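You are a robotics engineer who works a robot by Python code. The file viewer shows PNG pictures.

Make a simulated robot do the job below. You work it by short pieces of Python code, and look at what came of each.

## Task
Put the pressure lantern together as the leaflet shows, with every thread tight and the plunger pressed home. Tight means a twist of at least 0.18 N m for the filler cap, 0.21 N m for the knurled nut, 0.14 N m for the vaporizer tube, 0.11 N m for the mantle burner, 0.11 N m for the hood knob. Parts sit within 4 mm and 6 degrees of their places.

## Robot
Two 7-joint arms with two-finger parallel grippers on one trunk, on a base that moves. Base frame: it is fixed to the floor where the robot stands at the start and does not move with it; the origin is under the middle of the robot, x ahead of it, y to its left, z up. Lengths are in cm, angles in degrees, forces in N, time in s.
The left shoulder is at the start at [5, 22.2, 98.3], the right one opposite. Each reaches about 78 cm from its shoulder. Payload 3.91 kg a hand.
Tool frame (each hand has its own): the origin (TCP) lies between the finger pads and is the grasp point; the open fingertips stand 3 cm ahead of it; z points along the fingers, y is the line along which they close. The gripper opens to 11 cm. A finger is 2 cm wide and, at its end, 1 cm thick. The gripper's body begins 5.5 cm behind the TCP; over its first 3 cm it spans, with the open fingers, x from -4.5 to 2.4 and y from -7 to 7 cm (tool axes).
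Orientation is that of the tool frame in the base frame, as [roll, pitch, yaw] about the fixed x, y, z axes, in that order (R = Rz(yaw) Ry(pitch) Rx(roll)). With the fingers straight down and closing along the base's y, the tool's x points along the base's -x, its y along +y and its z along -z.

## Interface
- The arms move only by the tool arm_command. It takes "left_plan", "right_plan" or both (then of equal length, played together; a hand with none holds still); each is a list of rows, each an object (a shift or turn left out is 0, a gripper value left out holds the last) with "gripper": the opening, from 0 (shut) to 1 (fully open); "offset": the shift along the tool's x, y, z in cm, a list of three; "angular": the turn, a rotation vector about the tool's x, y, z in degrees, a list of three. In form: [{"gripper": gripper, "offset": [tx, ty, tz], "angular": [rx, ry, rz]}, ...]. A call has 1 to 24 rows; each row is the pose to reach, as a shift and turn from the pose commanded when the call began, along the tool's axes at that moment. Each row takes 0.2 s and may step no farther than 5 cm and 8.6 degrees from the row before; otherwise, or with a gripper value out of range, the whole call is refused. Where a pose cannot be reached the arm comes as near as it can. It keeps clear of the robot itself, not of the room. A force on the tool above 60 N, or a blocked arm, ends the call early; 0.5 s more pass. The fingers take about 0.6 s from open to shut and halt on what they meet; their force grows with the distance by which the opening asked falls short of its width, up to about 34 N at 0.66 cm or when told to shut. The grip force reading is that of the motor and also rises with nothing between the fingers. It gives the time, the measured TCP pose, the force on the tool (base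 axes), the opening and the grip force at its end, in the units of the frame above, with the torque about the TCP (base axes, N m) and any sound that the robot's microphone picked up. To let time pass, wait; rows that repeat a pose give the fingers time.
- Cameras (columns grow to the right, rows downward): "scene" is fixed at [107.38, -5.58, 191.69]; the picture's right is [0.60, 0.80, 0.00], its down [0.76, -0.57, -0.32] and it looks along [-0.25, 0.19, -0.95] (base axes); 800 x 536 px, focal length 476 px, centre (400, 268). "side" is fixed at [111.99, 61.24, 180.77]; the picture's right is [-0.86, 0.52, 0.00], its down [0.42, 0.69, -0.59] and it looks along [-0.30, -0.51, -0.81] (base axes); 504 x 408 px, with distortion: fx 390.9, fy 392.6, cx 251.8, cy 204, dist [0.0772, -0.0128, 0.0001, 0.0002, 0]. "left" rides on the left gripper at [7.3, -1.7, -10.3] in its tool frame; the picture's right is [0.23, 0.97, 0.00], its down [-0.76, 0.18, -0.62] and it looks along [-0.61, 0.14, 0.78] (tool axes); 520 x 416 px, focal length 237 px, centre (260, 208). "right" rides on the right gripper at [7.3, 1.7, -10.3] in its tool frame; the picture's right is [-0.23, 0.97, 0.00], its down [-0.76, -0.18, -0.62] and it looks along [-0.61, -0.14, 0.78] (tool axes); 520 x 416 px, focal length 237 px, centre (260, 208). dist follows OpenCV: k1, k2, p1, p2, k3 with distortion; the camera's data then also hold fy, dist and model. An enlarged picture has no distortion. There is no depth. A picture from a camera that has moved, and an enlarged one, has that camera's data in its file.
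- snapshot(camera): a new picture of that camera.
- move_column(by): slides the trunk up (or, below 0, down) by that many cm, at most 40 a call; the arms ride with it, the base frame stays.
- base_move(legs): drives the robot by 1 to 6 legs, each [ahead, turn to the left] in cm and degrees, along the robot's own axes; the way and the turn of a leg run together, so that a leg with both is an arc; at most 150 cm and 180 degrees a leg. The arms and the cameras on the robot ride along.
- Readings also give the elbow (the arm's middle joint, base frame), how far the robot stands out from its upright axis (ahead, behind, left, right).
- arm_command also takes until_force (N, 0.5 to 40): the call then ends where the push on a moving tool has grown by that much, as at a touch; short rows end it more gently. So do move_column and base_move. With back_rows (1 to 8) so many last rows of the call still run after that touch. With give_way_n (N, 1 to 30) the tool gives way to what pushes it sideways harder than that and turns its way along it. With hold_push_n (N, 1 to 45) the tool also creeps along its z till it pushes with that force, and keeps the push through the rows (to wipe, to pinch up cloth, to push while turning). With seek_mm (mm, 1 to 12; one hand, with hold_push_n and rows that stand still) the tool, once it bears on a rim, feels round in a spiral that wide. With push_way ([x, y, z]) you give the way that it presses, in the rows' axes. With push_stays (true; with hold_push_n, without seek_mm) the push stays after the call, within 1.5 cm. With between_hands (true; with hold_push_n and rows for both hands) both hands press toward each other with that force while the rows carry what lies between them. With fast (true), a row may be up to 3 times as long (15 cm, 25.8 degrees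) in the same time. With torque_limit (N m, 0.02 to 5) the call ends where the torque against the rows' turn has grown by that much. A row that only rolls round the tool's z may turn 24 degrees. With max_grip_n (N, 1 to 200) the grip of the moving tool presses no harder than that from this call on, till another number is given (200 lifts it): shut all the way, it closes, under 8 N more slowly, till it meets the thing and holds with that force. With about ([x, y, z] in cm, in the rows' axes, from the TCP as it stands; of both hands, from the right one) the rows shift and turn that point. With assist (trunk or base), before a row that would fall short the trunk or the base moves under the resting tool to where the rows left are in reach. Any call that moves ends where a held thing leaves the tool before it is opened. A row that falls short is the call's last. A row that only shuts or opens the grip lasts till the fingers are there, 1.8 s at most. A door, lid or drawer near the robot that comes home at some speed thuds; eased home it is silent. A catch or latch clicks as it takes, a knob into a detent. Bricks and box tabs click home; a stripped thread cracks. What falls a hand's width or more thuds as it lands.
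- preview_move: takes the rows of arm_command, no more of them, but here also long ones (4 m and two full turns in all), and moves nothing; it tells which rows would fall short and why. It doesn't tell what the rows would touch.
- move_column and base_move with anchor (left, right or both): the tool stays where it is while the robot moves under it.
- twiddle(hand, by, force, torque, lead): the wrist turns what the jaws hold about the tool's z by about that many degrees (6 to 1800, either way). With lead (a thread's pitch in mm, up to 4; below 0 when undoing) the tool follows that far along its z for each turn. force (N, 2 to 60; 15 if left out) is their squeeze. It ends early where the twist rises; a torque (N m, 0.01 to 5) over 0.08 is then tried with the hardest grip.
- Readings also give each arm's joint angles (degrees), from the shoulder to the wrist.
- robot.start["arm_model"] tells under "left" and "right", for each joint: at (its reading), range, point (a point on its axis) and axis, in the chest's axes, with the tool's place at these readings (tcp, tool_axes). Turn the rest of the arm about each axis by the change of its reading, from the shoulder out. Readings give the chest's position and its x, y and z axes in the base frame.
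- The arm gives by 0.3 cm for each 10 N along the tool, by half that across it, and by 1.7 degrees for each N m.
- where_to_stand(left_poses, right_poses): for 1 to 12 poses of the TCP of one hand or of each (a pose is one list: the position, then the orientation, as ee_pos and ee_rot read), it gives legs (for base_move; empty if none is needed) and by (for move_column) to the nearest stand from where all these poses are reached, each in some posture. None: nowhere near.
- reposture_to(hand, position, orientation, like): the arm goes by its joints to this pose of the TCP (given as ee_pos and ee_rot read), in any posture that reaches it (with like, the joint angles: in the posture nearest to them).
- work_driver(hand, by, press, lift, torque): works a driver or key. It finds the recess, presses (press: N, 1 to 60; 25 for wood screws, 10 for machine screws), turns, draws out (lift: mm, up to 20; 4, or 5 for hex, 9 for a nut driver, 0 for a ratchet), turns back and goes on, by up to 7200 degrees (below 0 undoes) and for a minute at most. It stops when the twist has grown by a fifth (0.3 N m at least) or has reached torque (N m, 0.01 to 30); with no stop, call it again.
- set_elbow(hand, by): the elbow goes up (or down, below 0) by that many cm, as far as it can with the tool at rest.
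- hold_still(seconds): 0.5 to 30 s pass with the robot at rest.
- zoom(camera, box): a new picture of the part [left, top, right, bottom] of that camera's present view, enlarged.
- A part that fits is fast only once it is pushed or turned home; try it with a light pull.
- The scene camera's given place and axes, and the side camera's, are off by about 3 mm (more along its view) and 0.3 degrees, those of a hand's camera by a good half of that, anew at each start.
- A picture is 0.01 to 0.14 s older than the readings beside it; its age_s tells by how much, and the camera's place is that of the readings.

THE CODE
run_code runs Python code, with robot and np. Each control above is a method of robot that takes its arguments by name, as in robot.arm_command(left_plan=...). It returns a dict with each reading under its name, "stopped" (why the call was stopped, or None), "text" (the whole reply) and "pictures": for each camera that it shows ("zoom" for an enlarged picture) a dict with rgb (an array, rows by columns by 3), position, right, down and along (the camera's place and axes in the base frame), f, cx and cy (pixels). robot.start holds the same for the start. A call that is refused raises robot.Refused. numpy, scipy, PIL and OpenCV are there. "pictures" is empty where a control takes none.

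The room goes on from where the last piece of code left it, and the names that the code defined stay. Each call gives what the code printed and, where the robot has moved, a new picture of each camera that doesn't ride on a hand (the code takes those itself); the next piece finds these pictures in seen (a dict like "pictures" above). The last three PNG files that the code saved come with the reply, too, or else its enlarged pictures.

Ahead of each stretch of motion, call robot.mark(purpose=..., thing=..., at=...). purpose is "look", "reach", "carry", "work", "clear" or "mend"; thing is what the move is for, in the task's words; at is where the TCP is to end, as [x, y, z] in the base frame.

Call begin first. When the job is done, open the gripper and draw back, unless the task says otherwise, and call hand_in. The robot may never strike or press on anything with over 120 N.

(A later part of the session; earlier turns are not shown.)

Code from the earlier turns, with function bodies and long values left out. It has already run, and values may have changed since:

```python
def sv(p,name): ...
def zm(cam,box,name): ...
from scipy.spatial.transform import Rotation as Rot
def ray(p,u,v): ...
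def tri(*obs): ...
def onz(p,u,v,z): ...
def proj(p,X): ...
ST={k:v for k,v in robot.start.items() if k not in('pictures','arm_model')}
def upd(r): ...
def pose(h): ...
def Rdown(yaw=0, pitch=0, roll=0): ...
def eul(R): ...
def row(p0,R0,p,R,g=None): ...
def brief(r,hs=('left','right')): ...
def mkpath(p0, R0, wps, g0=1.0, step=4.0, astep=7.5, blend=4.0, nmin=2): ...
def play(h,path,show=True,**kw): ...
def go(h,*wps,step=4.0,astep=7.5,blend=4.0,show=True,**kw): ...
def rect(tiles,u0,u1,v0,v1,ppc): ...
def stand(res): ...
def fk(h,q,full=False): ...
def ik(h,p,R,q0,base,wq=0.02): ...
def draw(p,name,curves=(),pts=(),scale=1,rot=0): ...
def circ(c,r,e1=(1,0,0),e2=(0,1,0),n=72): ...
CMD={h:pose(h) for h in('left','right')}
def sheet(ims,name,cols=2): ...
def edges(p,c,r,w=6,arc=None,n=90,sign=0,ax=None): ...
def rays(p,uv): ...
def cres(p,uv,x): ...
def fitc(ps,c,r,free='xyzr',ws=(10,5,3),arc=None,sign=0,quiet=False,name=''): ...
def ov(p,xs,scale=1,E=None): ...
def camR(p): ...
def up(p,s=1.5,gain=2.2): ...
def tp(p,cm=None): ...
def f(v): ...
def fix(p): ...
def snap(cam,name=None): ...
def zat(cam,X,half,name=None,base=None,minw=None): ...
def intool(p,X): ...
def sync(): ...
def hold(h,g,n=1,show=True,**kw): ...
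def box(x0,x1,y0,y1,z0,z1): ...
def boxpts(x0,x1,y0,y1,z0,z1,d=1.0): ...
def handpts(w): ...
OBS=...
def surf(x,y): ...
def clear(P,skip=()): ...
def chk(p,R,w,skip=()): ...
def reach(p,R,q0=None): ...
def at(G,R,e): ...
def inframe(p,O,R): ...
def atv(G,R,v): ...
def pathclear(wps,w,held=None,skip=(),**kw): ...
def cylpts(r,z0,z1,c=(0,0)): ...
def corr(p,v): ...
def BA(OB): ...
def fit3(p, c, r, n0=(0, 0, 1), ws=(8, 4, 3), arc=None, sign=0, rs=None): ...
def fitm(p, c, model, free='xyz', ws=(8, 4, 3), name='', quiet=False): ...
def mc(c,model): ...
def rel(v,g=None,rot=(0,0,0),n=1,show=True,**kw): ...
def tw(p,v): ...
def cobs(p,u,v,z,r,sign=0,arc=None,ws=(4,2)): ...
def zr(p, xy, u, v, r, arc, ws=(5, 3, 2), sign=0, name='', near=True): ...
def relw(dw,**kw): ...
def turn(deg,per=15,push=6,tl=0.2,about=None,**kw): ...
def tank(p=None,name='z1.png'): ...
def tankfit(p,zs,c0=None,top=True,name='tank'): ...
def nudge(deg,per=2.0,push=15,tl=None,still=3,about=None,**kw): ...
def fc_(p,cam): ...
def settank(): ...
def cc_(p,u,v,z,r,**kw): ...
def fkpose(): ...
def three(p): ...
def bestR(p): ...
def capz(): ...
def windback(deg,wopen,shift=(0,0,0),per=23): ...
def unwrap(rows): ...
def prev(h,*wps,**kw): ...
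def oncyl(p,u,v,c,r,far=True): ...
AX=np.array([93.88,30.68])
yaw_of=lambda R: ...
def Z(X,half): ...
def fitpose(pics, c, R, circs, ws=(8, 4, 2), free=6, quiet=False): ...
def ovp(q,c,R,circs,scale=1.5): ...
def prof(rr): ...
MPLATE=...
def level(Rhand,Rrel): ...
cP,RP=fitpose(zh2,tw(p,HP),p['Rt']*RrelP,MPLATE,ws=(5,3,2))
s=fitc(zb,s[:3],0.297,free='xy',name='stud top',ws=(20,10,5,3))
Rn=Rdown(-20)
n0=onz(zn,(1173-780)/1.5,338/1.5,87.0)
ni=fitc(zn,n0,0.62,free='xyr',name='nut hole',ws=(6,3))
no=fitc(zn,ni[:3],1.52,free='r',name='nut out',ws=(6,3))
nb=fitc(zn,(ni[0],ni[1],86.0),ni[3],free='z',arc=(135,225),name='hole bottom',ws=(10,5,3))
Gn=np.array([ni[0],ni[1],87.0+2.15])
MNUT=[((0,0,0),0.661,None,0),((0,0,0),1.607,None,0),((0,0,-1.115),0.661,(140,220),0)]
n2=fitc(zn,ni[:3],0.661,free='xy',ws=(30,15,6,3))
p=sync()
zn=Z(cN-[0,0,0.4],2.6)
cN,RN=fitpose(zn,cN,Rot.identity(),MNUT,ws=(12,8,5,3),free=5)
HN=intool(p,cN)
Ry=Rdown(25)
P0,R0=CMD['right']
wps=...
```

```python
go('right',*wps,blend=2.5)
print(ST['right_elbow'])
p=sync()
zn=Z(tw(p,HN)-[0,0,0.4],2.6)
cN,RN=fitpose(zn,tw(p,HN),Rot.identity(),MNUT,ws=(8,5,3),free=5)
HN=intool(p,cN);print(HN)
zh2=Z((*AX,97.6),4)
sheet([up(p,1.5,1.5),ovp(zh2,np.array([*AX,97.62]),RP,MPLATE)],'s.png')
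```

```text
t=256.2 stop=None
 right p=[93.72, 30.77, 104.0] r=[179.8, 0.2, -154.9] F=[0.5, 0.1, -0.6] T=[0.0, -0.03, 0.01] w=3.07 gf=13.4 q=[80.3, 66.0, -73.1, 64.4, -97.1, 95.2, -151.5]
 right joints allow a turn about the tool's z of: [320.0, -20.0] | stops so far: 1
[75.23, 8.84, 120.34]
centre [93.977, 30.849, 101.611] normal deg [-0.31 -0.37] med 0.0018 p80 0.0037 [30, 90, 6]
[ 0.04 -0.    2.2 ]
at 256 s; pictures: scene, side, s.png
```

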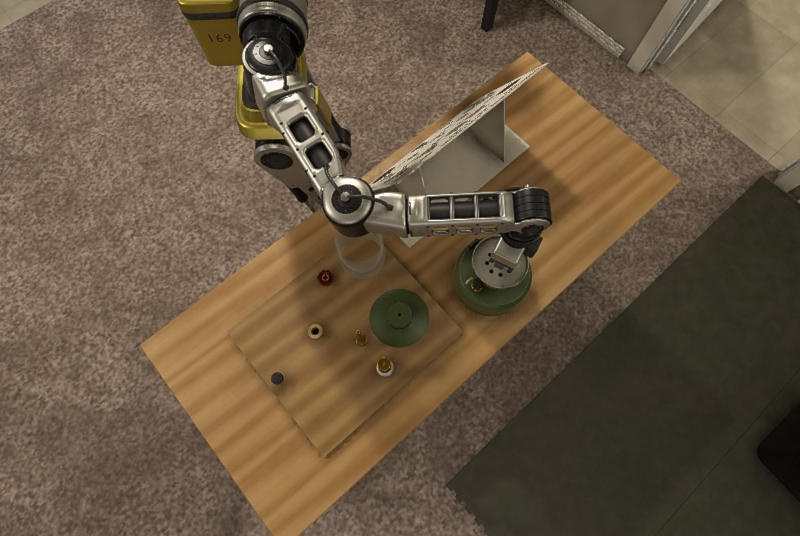

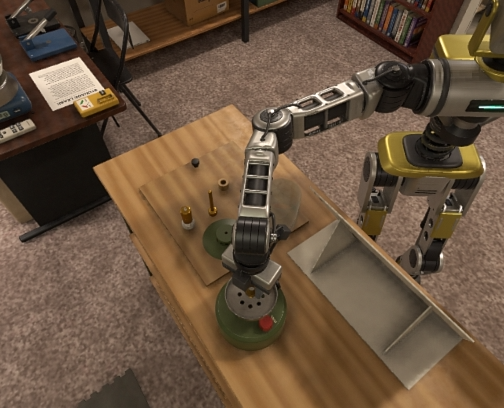

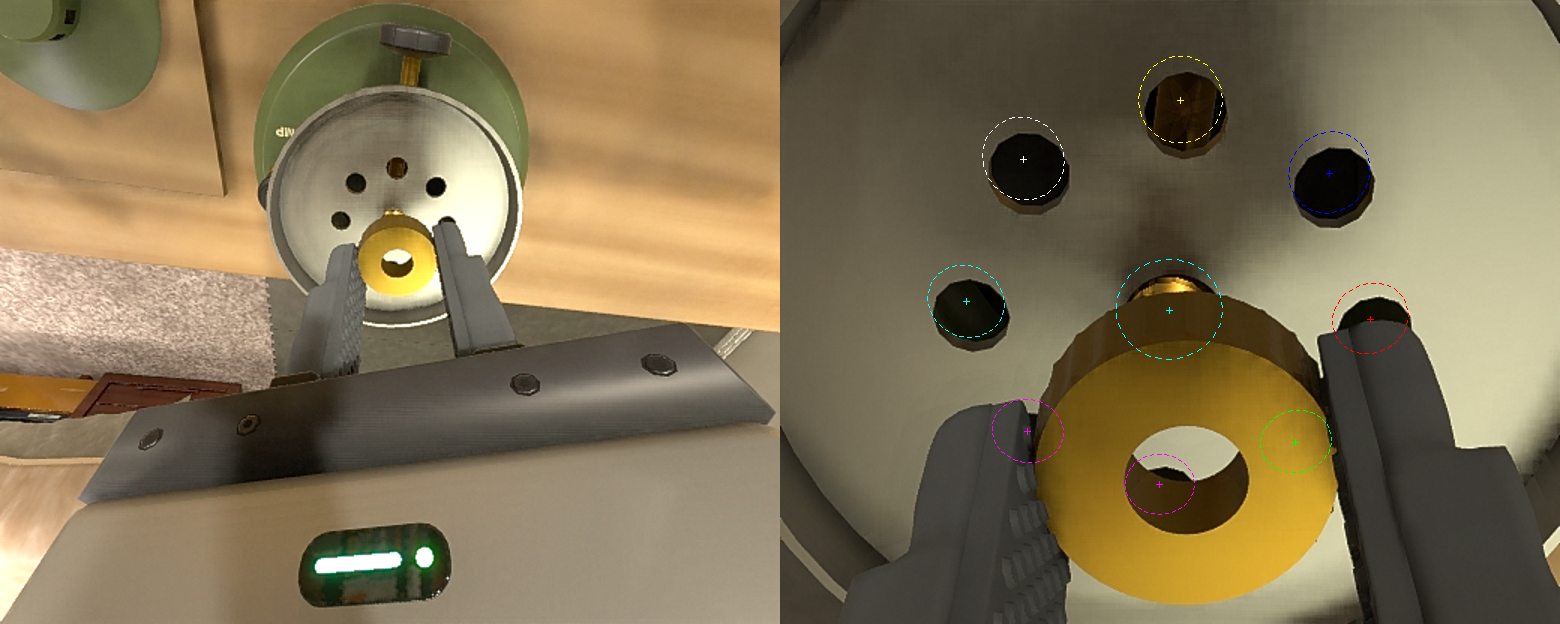

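```python
def visholes(p,c,R,lim=100):
    a0=np.arctan2(p['position'][1]-c[1],p['position'][0]-c[0]);o=[]
    for m in MPLATE[1:]:
        v=R.apply(m[0]);d=np.degrees((np.arctan2(v[1],v[0])-a0+np.pi)%(2*np.pi)-np.pi)
        if abs(d)<lim:o.append(m)
    return o
VH=visholes(p,AX,RP,80);print(len(VH))
cQ,RQ=fitpose(zh2,np.array([AX[0]+.2,AX[1]+.1,97.62]),RP,VH,ws=(12,8,4,2))
zq=Z((*AX,98),6.5)
cQ2,RQ2=fitpose(zq,cQ,RQ,VH+[((0,0,1.08),5.70,(-140,140),1)],ws=(5,3,2))
zb=Z(cQ+[0,0,0.3],1.3)
sheet([ovp(zq,cQ2,RQ2,VH+[((0,0,1.08),5.70)]),ov(zb,[[*cQ,0.681],[*cQ,0.58],[cQ[0],cQ[1],cQ[2]-0.15,0.58]],1.5)],'s.png')
```

```text
3
centre [94.031, 30.769, 97.668] normal deg [-0.07  0.15] med 0.0042 p80 0.0064 [30, 30, 30]
centre [94.048, 30.772, 97.61] normal deg [0.5  0.36] med 0.0063 p80 0.0112 [30, 30, 30, 62]
at 256 s; pictures: s.png
```

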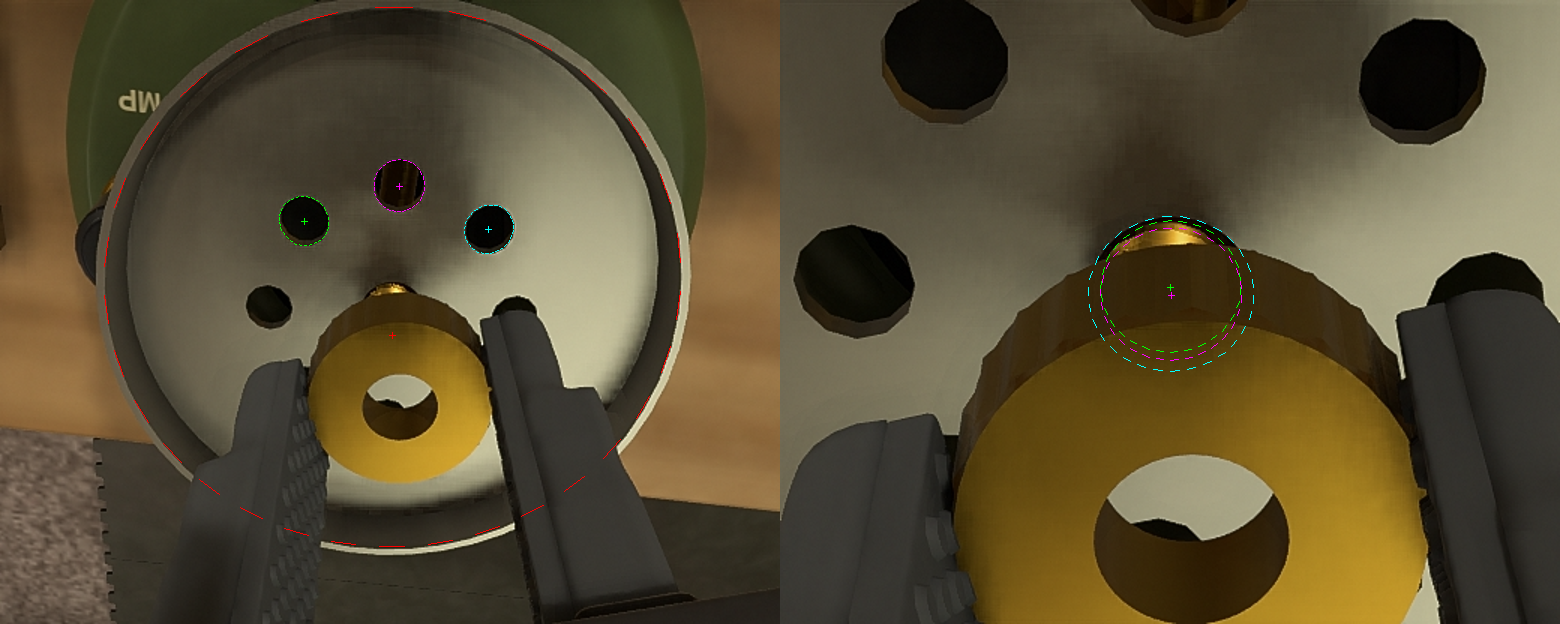

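```python
P0,R0=CMD['right']
dxy=np.array([0.08,-0.09,0])
go('right',(P0+dxy+[0,0,-0.5],R0),(P0+dxy+[0,0,99.8-cN[2]],R0),step=0.5,blend=0.1,until_force=2.5)
p=sync()
def nutlook(zs=99.61):
    global zn,cN,RN,s
    zn=Z(tw(p,HN)-[0,0,0.2],2.2)
    cN,RN=fitpose(zn,tw(p,HN),Rot.identity(),[MNUT[0],((0,0,0),1.607,[(-60,60),(120,240)],0)],ws=(6,4,2),free=5)
    s=fitc(zn,(cN[0],cN[1],zs),0.297,free='xy',name='stud top',ws=(25,12,5,3))
    print('nut in tool',intool(p,cN),'stud - nut',s[:3]-cN)
    sheet([up(zn,1.5,1.6),ov(zn,[[*cN,0.661],[*cN,1.607],s],1.5)],'s.png')
nutlook()
```

```text
t=257.7 stop=None
 right p=[93.95, 30.67, 101.94] r=[179.8, 0.2, -154.9] F=[-0.1, 0.5, -1.1] T=[-0.03, -0.01, -0.04] w=3.07 gf=13.3 q=[78.0, 66.3, -73.5, 64.3, -96.7, 92.6, -151.8]
 right joints allow a turn about the tool's z of: [320.0, -20.0] | stops so far: 1
centre [94.042, 30.539, 99.815] normal deg [-0.12 -0.28] med 0.0010 p80 0.0020 [30, 60]
stud top x 94.063 y 30.658 z 99.610 r 0.297 n [90] med 0.002
nut in tool [ 0.05 -0.    2.19] stud - nut [ 0.02  0.12 -0.21]
at 258 s; pictures: scene, side, s.png
```

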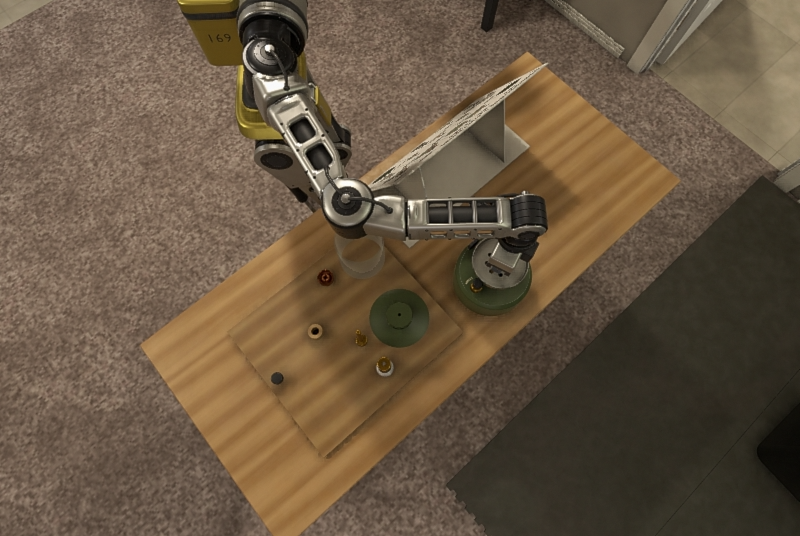

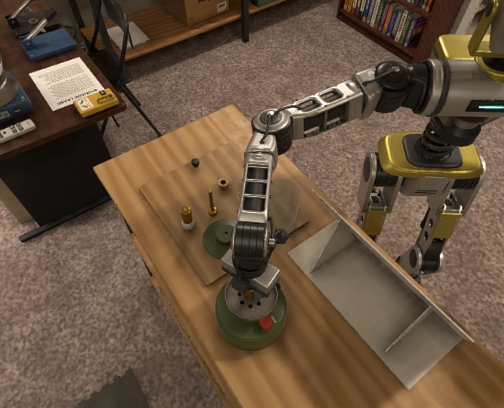

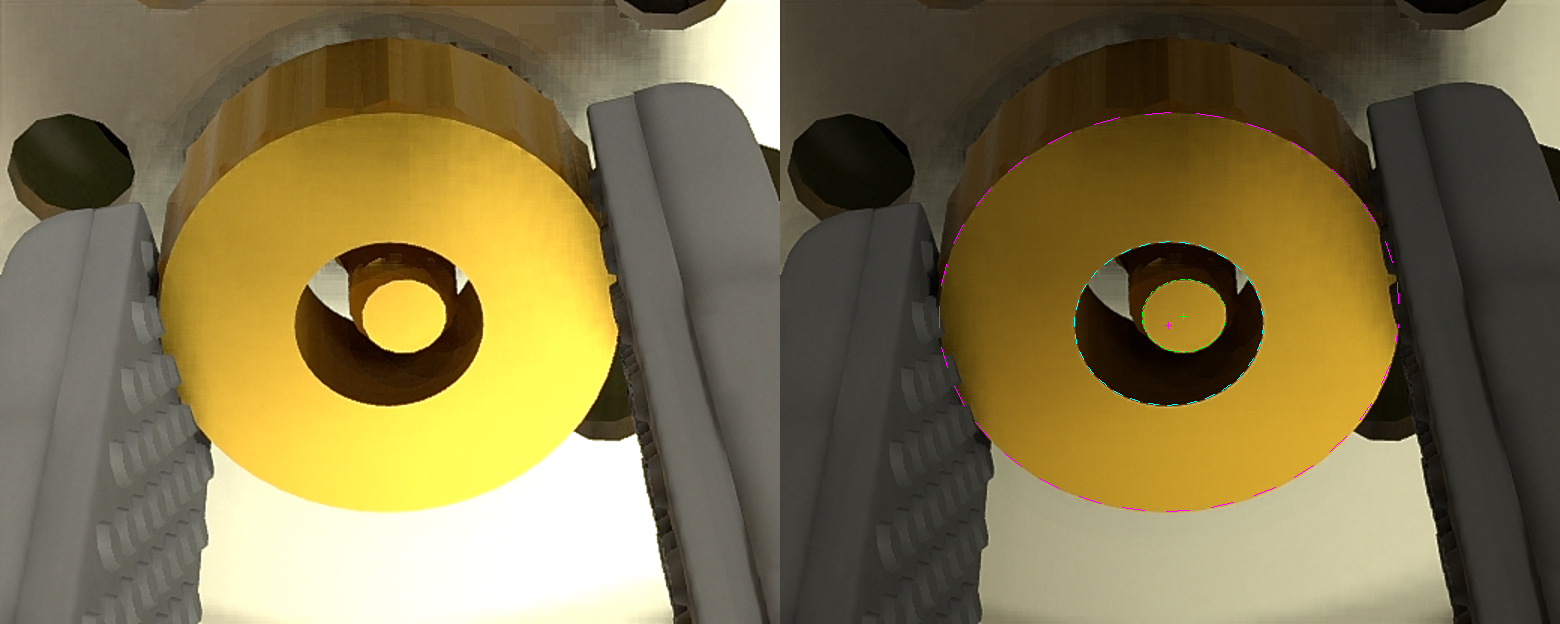

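```python
P0,R0=CMD['right']
dxy=np.array([0.0,0.10,0])
go('right',(P0+dxy+[0,0,-0.15],R0),(P0+dxy+[0,0,-1.15],R0),step=0.15,blend=0.05,until_force=3)
p=sync()
nutlook()
```

```text
t=259.1 stop=stopped in row 4 (right hand): the force on the tool changed by as much as was asked; the commanded pose now lies on the row's line, as far along as the tool got
 right p=[94.05, 30.69, 101.77] r=[179.8, 0.2, -154.9] F=[-0.3, 0.3, 0.8] T=[-0.02, 0.02, 0.01] w=3.07 gf=13.2 q=[77.8, 66.0, -73.6, 63.9, -96.8, 92.3, -151.9]
 right joints allow a turn about the tool's z of: [320.0, -20.0] | stops so far: 1 | stopped in row 4 (right hand): the force on the tool changed by as much as was asked; the commanded pose now lies on the row's line, as far along as the tool got
centre [93.936, 30.814, 99.517] normal deg [0.02 0.11] med 0.0010 p80 0.0027 [30, 60]
stud top x 93.884 y 30.801 z 99.610 r 0.297 n [90] med 0.002
nut in tool [0.04 0.   2.2 ] stud - nut [-0.05 -0.01  0.09]
at 259 s; pictures: scene, side, s.png
```

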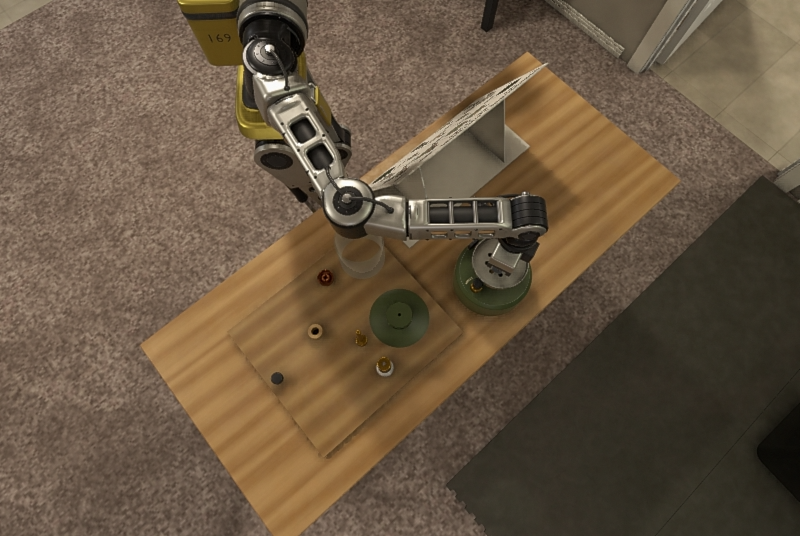

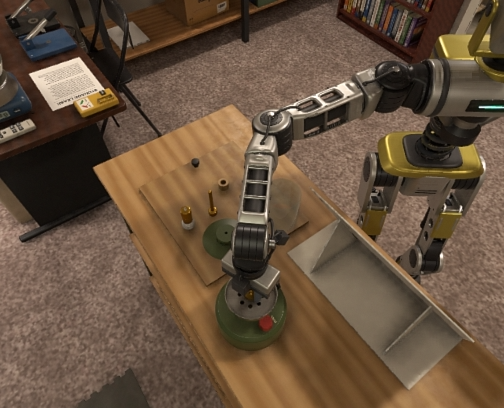

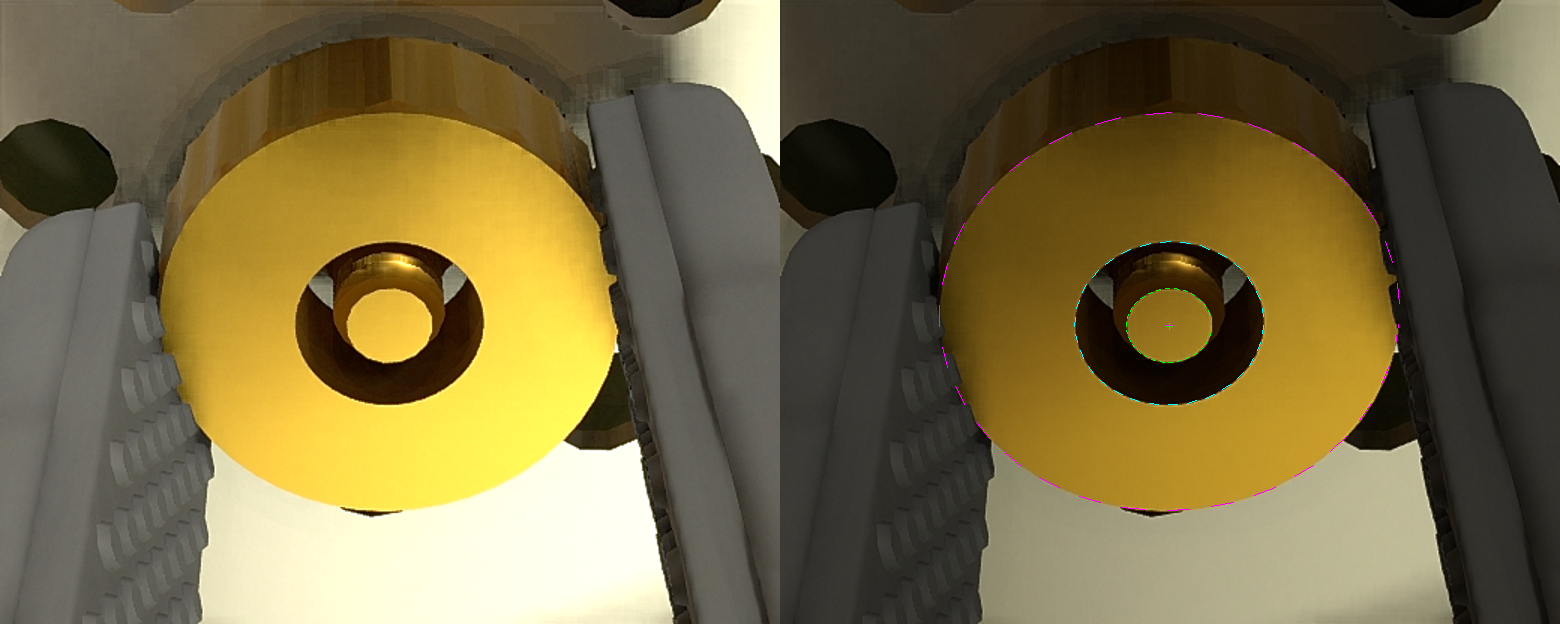

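```python
robot.mark(purpose='work',thing='knurled nut',at=[float(AX[0]),float(AX[1]),100.9])
r=turn(288,per=12,push=5,tl=0.13)
print(ST['right_elbow'])
p=sync()
def nutlook2():
    global cQ,RQ
    nutlook()
    zh2=Z((*AX,97.6),4)
    VH=visholes(p,AX,RQ,75)
    cQ,RQ=fitpose(zh2,np.array([cN[0],cN[1],97.65]),RQ,VH,ws=(12,8,4,2))
    print('gap under nut %.3f'%(cN[2]-1.115-cQ[2]),'plate yaw %.1f'%RQ.as_euler('zyx',degrees=True)[0])
    sheet([up(p,1.5,1.5),ov(zn,[[*cN,0.661],[*cN,1.607],s],1.5),ovp(zh2,cQ,RQ,VH)],'s.png')
print(RQ.as_euler('zyx',degrees=True)[0])
nutlook2()
```

```text
t=264.4 stop=None
 right p=[93.86, 30.71, 101.54] r=[-179.7, 0.2, -82.9] F=[-1.3, 0.5, 5.3] T=[-0.02, 0.04, 0.02] w=3.07 gf=13.0 q=[70.0, 64.7, -61.2, 64.1, -102.3, 95.3, 135.5]
 right joints allow a turn about the tool's z of: [30.0, -300.0] | stops so far: 1
[74.97, 9.34, 118.06]
9.216874344503683
centre [93.89, 30.757, 99.468] normal deg [-0.2  -0.05] med 0.0012 p80 0.0022 [30, 59]
stud top x 93.890 y 30.759 z 99.610 r 0.297 n [90] med 0.002
nut in tool [ 0.03 -0.    2.19] stud - nut [0.   0.   0.14]
centre [93.835, 30.779, 97.764] normal deg [-0.13  0.24] med 0.0034 p80 0.0065 [30, 30, 30]
gap under nut 0.589 plate yaw 9.2
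at 264 s; pictures: scene, side, s.png
```

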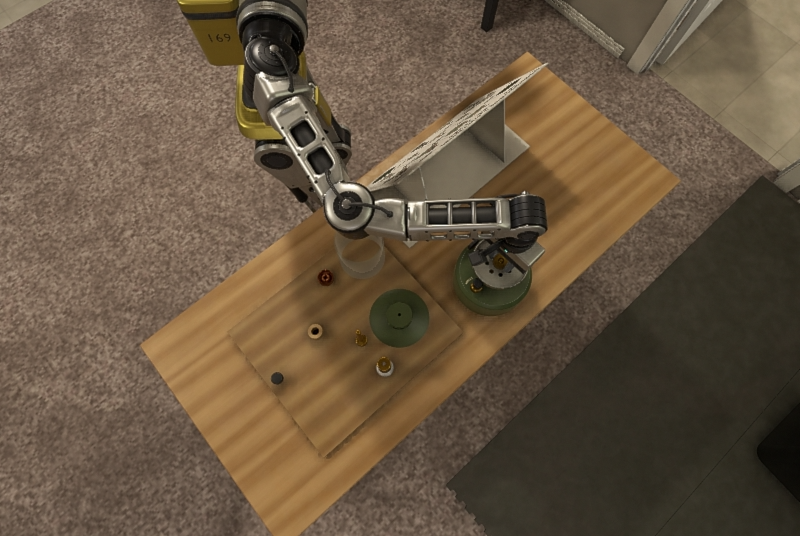

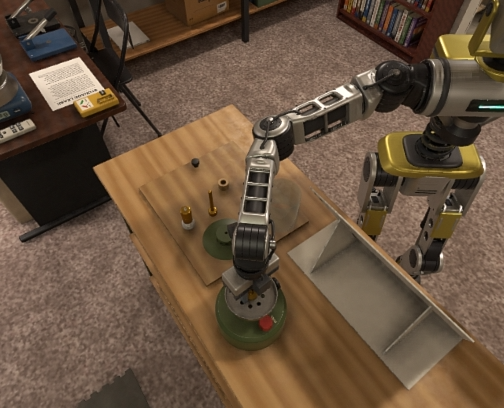

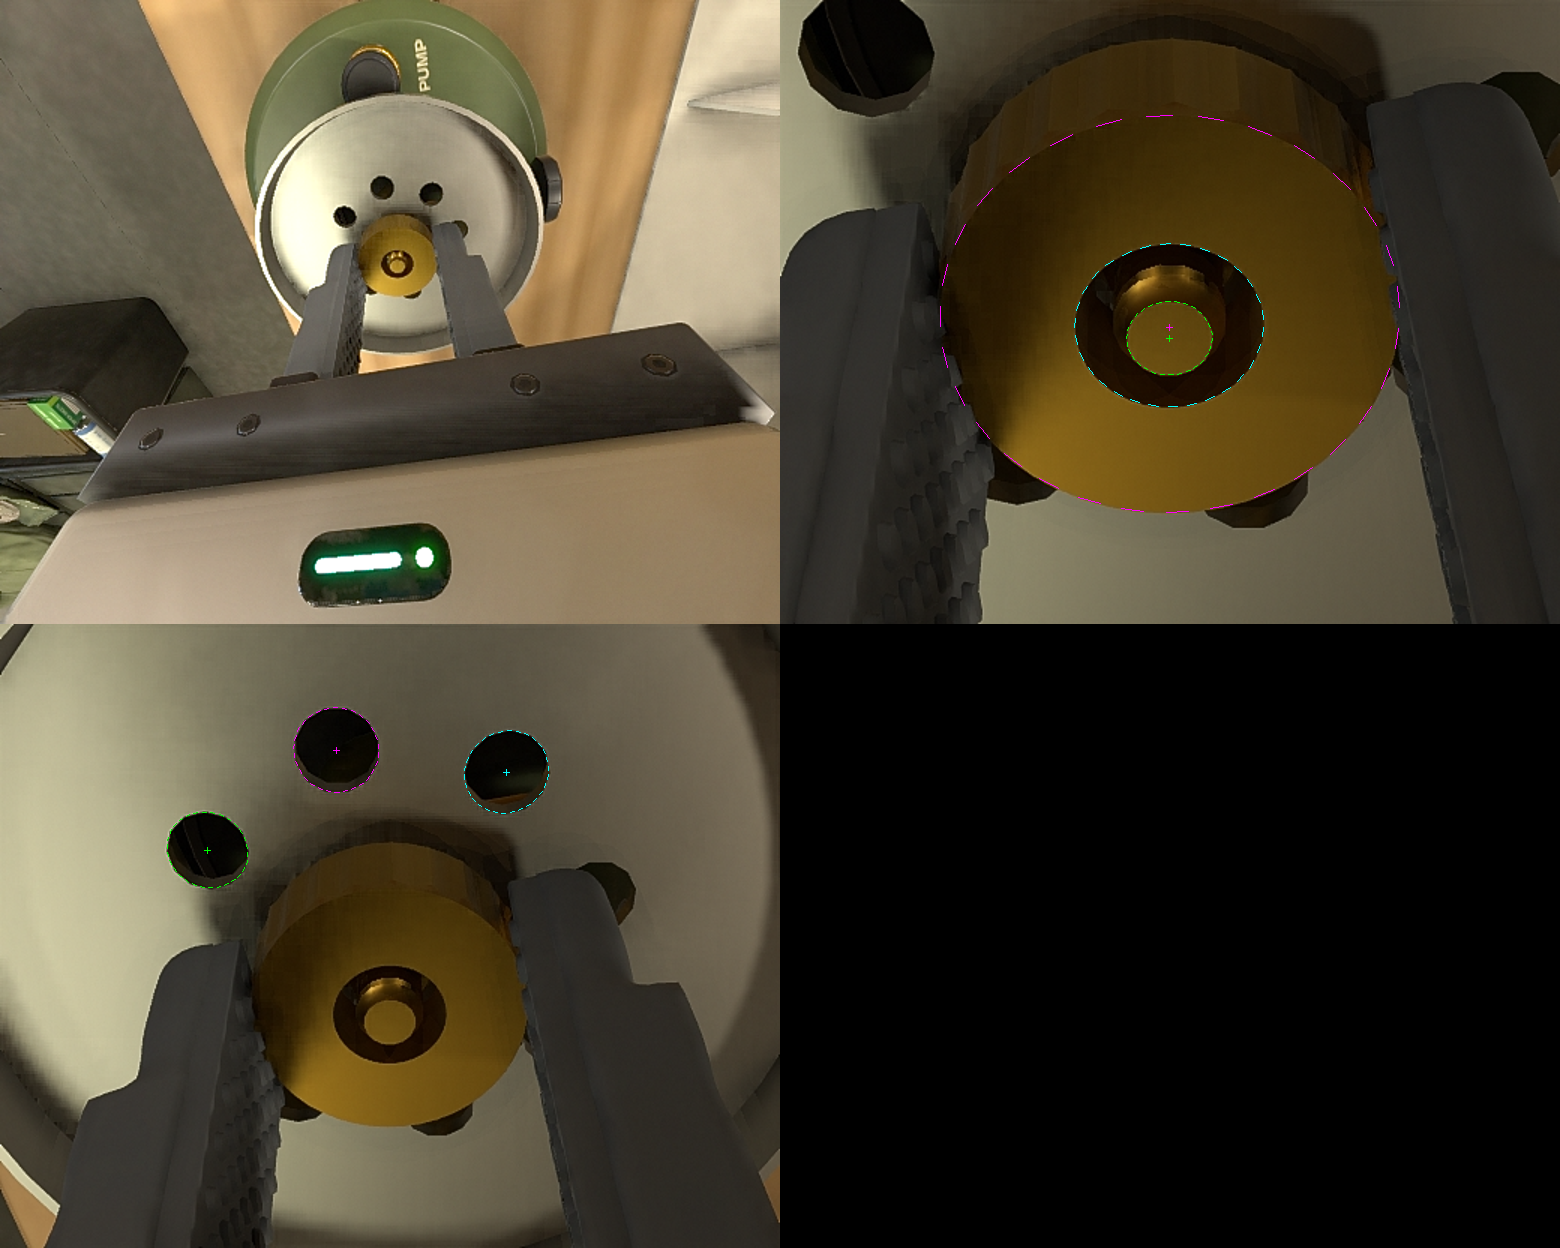

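```python
r=windback(300,4.3,shift=(0,0,-0.22))
print(ST['right_elbow'])
p=sync()
def nutfind(z0=None):
    global zn,cN,RN
    c0=np.array([*tw(p,(0,0,2.2))[:2],cN[2] if z0 is None else z0])
    zn=Z(c0-[0,0,0.2],2.6)
    c_=fitc(zn,c0,1.607,free='xy',arc=[(-50,50),(130,230)],ws=(30,15,6),quiet=True)
    cN,RN=fitpose(zn,c_[:3],Rot.identity(),[MNUT[0],((0,0,0),1.607,[(-60,60),(120,240)],0)],ws=(10,6,4,2),free=5)
    print('nut in tool',intool(p,cN))
    ov(zn,[[*cN,0.661],[*cN,1.607]],1.5).save('o.png')
    return intool(p,cN)
v=nutfind()
```

```text
t=268.0 stop=None
 right p=[93.95, 30.81, 101.57] r=[179.7, 0.5, -142.6] F=[-0.1, 0.6, 0.6] T=[-0.03, -0.03, 0.02] w=4.27 gf=0.0 q=[73.6, 65.6, -67.3, 64.2, -99.4, 93.5, -164.4]
 right joints allow a turn about the tool's z of: [330.0, 0.0] | stops so far: 1
[74.76, 8.88, 118.55]
centre [93.92, 30.791, 99.415] normal deg [0.02 0.06] med 0.0020 p80 0.0037 [30, 60]
nut in tool [ 0.06 -0.03  2.16]
at 268 s; pictures: scene, side, o.png
```

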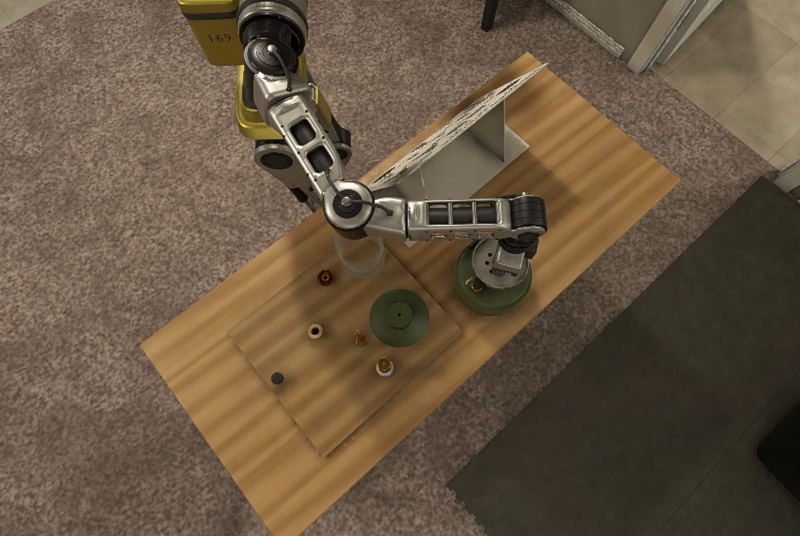

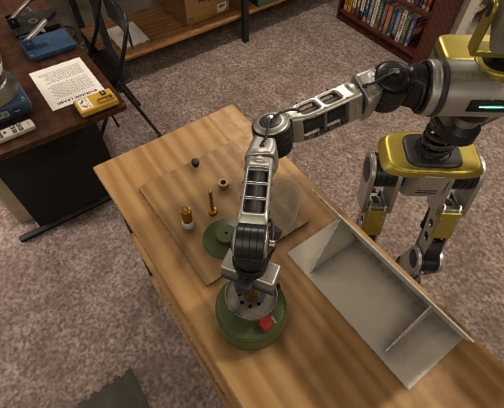

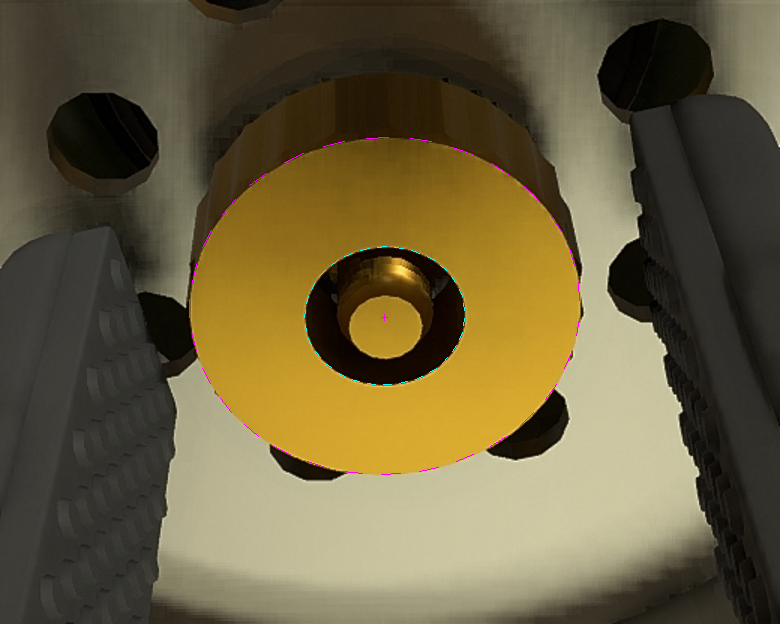

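```python
def regrip(v,zt,F):
    return rel((v[0],v[1],float(np.clip(v[2]-zt,-0.5,0.5))),g=0.0,max_grip_n=F,show=False)
regrip(v,2.17,15)
r=turn(320,per=16,push=5,tl=0.13)
p=sync();nutlook2()
if not r['stopped'] and cN[2]-1.115-cQ[2]>0.3:
    r=windback(320,4.3,shift=(0,0,-0.22))
    p=sync();v=nutfind()
    if np.hypot(v[0],v[1])<0.35 and not r['stopped']:
        regrip(v,2.17,15)
        r=turn(320,per=16,push=5,tl=0.13)
        p=sync();nutlook2()
print(ST['right_elbow'])
```

```text
t=273.4 stop=None
 right p=[93.98, 30.8, 101.47] r=[-179.9, 0.0, -103.0] F=[0.8, 1.1, 4.0] T=[-0.05, -0.02, 0.01] w=3.02 gf=13.3 q=[64.7, 63.0, -52.1, 63.8, -107.0, 98.2, 154.9]
 right joints allow a turn about the tool's z of: [20.0, -320.0] | stops so far: 1
centre [93.979, 30.766, 99.224] normal deg [-0.17  0.01] med 0.0016 p80 0.0032 [30, 60]
stud top x 93.959 y 30.719 z 99.610 r 0.297 n [90] med 0.001
nut in tool [ 0.03 -0.    2.18] stud - nut [-0.02 -0.05  0.39]
centre [93.908, 30.784, 97.675] normal deg [0.25 0.61] med 0.0046 p80 0.0083 [29, 30, 30]
gap under nut 0.433 plate yaw 9.1
t=277.0 stop=None
 right p=[93.81, 30.69, 101.53] r=[180.0, 0.4, -142.8] F=[0.9, 0.2, 0.7] T=[-0.02, 0.01, 0.02] w=4.25 gf=0.0 q=[71.3, 65.3, -63.7, 64.5, -101.0, 94.6, -164.2]
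 right joints allow a turn about the tool's z of: [340.0, 0.0] | stops so far: 1
centre [93.933, 30.768, 99.241] normal deg [-0.24  0.1 ] med 0.0021 p80 0.0036 [30, 60]
nut in tool [-0.1  -0.01  2.25]
t=282.4 stop=None
 right p=[93.94, 30.73, 101.21] r=[-179.9, 0.3, -102.7] F=[-1.7, 0.3, 2.8] T=[-0.03, 0.03, 0.01] w=3.13 gf=13.2 q=[62.0, 62.1, -47.4, 63.8, -109.3, 99.2, 154.1]
 right joints allow a turn about the tool's z of: [20.0, -320.0] | stops so far: 1
centre [93.92, 30.755, 99.011] normal deg [-0.09 -0.02] med 0.0016 p80 0.0028 [30, 60]
stud top x 93.885 y 30.674 z 99.610 r 0.297 n [90] med 0.001
nut in tool [0.03 0.   2.15] stud - nut [-0.04 -0.08  0.6 ]
centre [93.85, 30.775, 97.614] normal deg [0.16 0.52] med 0.0038 p80 0.0073 [24, 30, 30]
gap under nut 0.282 plate yaw 9.2
[74.66, 9.63, 116.06]
at 282 s; pictures: scene, side, o.png, s.png
```

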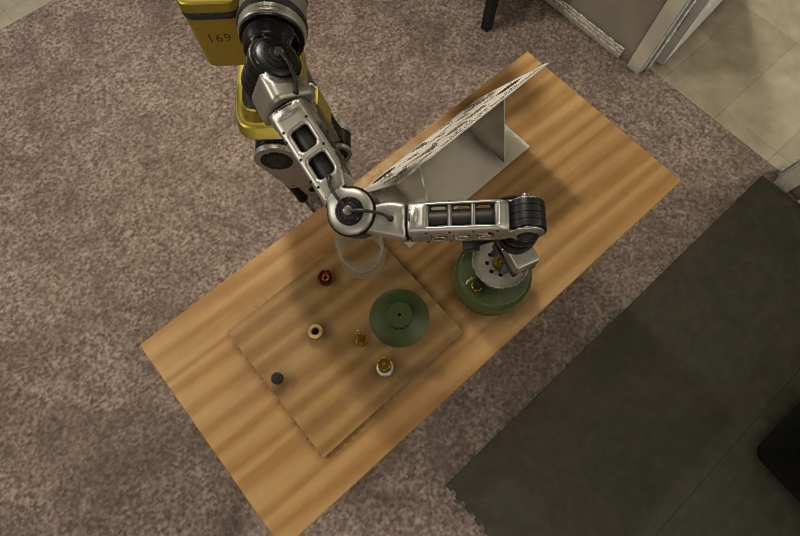

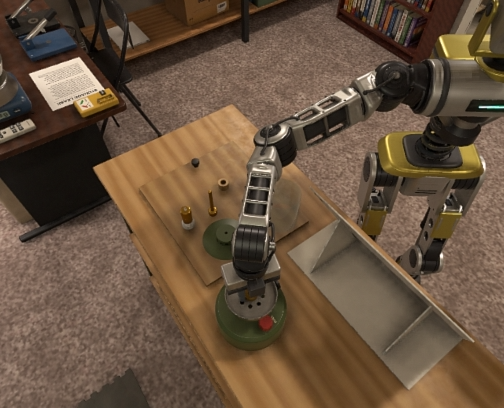

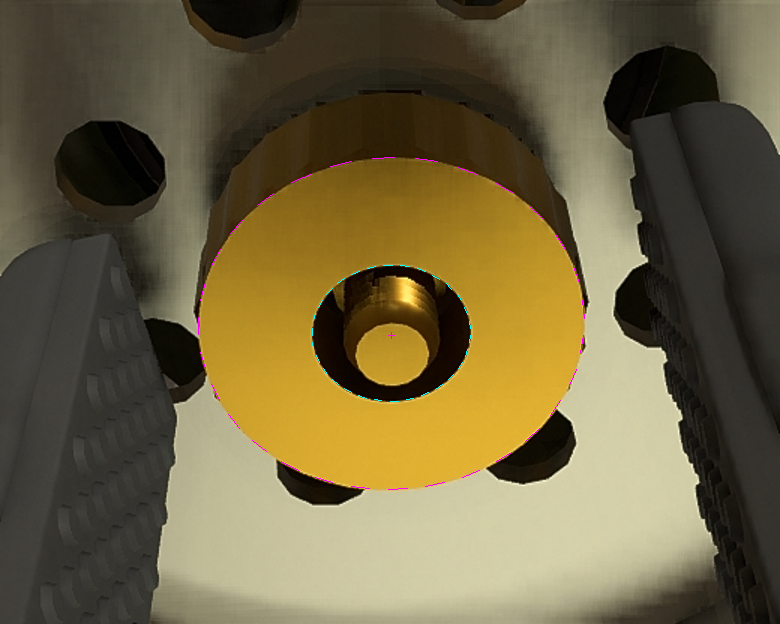

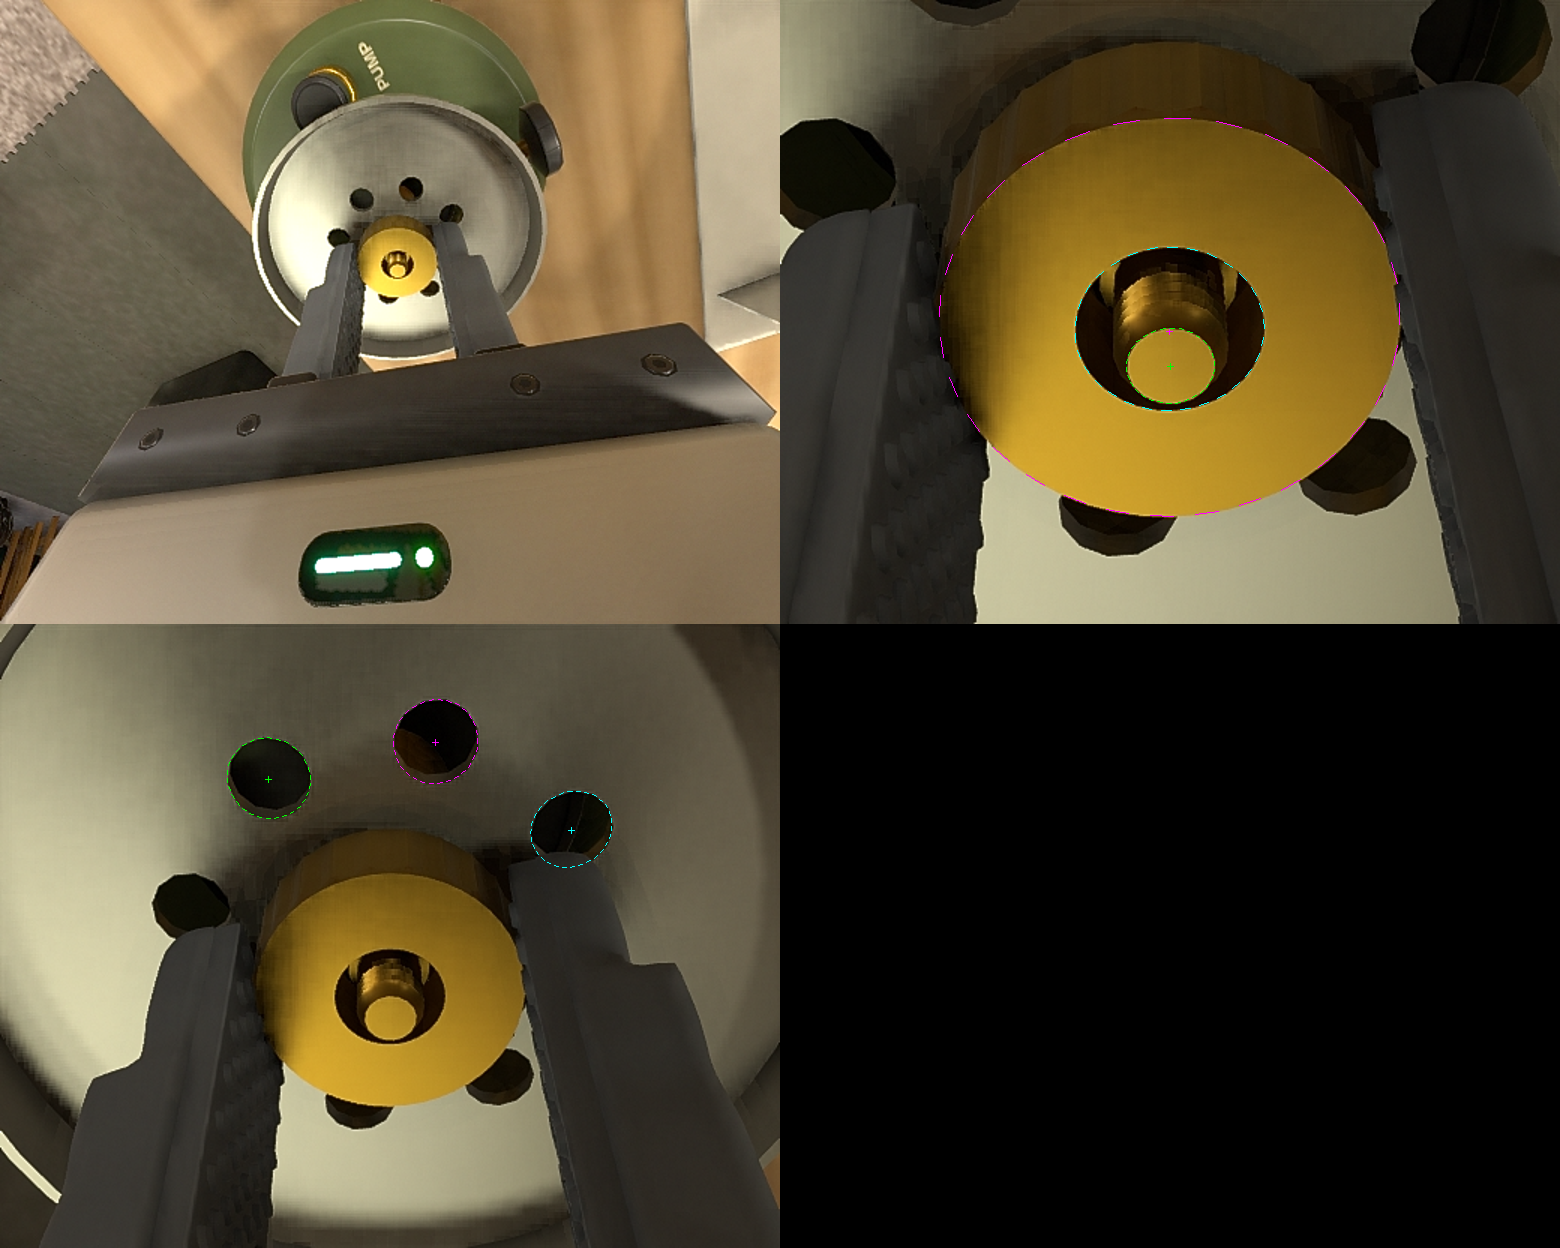

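```python
r=windback(315,4.3,shift=(0,0,-0.15))
print(ST['right_elbow'])
upd(robot.set_elbow(hand='right',by=float(122.5-ST['right_elbow'][2])));print(ST['right_elbow'],ST['right_joint angles'])
p=sync();v=nutfind()
if np.hypot(v[0],v[1])<0.35 and not r['stopped']:
    regrip(v,2.17,15)
    r=turn(310,per=14,push=5,tl=0.13)
    p=sync();nutlook2()
print(ST['right_elbow'])
```

```text
t=285.9 stop=None
 right p=[94.08, 30.72, 101.16] r=[179.7, 0.3, -147.9] F=[-0.2, 0.7, -0.3] T=[0.0, 0.01, 0.0] w=4.32 gf=0.0 q=[69.8, 64.7, -61.7, 63.7, -101.8, 94.6, -159.8]
 right joints allow a turn about the tool's z of: [330.0, -10.0] | stops so far: 1
[74.81, 8.9, 118.1]
[75.12, 8.72, 122.15] [91.0, 66.4, -95.7, 63.6, -87.4, 85.5, -158.9]
centre [94.044, 30.742, 99.23] normal deg [-0.1  -0.01] med 0.0023 p80 0.0037 [30, 60]
nut in tool [0.06 0.01 2.02]
t=293.5 stop=None
 right p=[93.92, 30.81, 101.14] r=[-180.0, 0.7, -97.8] F=[-1.2, 2.7, 4.8] T=[-0.02, 0.09, 0.03] w=3.06 gf=13.4 q=[84.3, 66.6, -85.4, 63.7, -91.5, 87.8, 151.0]
 right joints allow a turn about the tool's z of: [20.0, -320.0] | stops so far: 1
centre [93.963, 30.828, 99.099] normal deg [-0.07 -0.  ] med 0.0015 p80 0.0032 [27, 60]
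stud top x 93.982 y 30.884 z 99.610 r 0.297 n [80] med 0.004
nut in tool [0.07 0.   2.12] stud - nut [0.02 0.06 0.51]
centre [93.893, 30.847, 97.864] normal deg [0.09 0.15] med 0.0042 p80 0.0076 [21, 30, 30, 30]
gap under nut 0.120 plate yaw 9.0
[75.11, 8.76, 120.83]
at 293 s; pictures: scene, side, o.png, s.png
```

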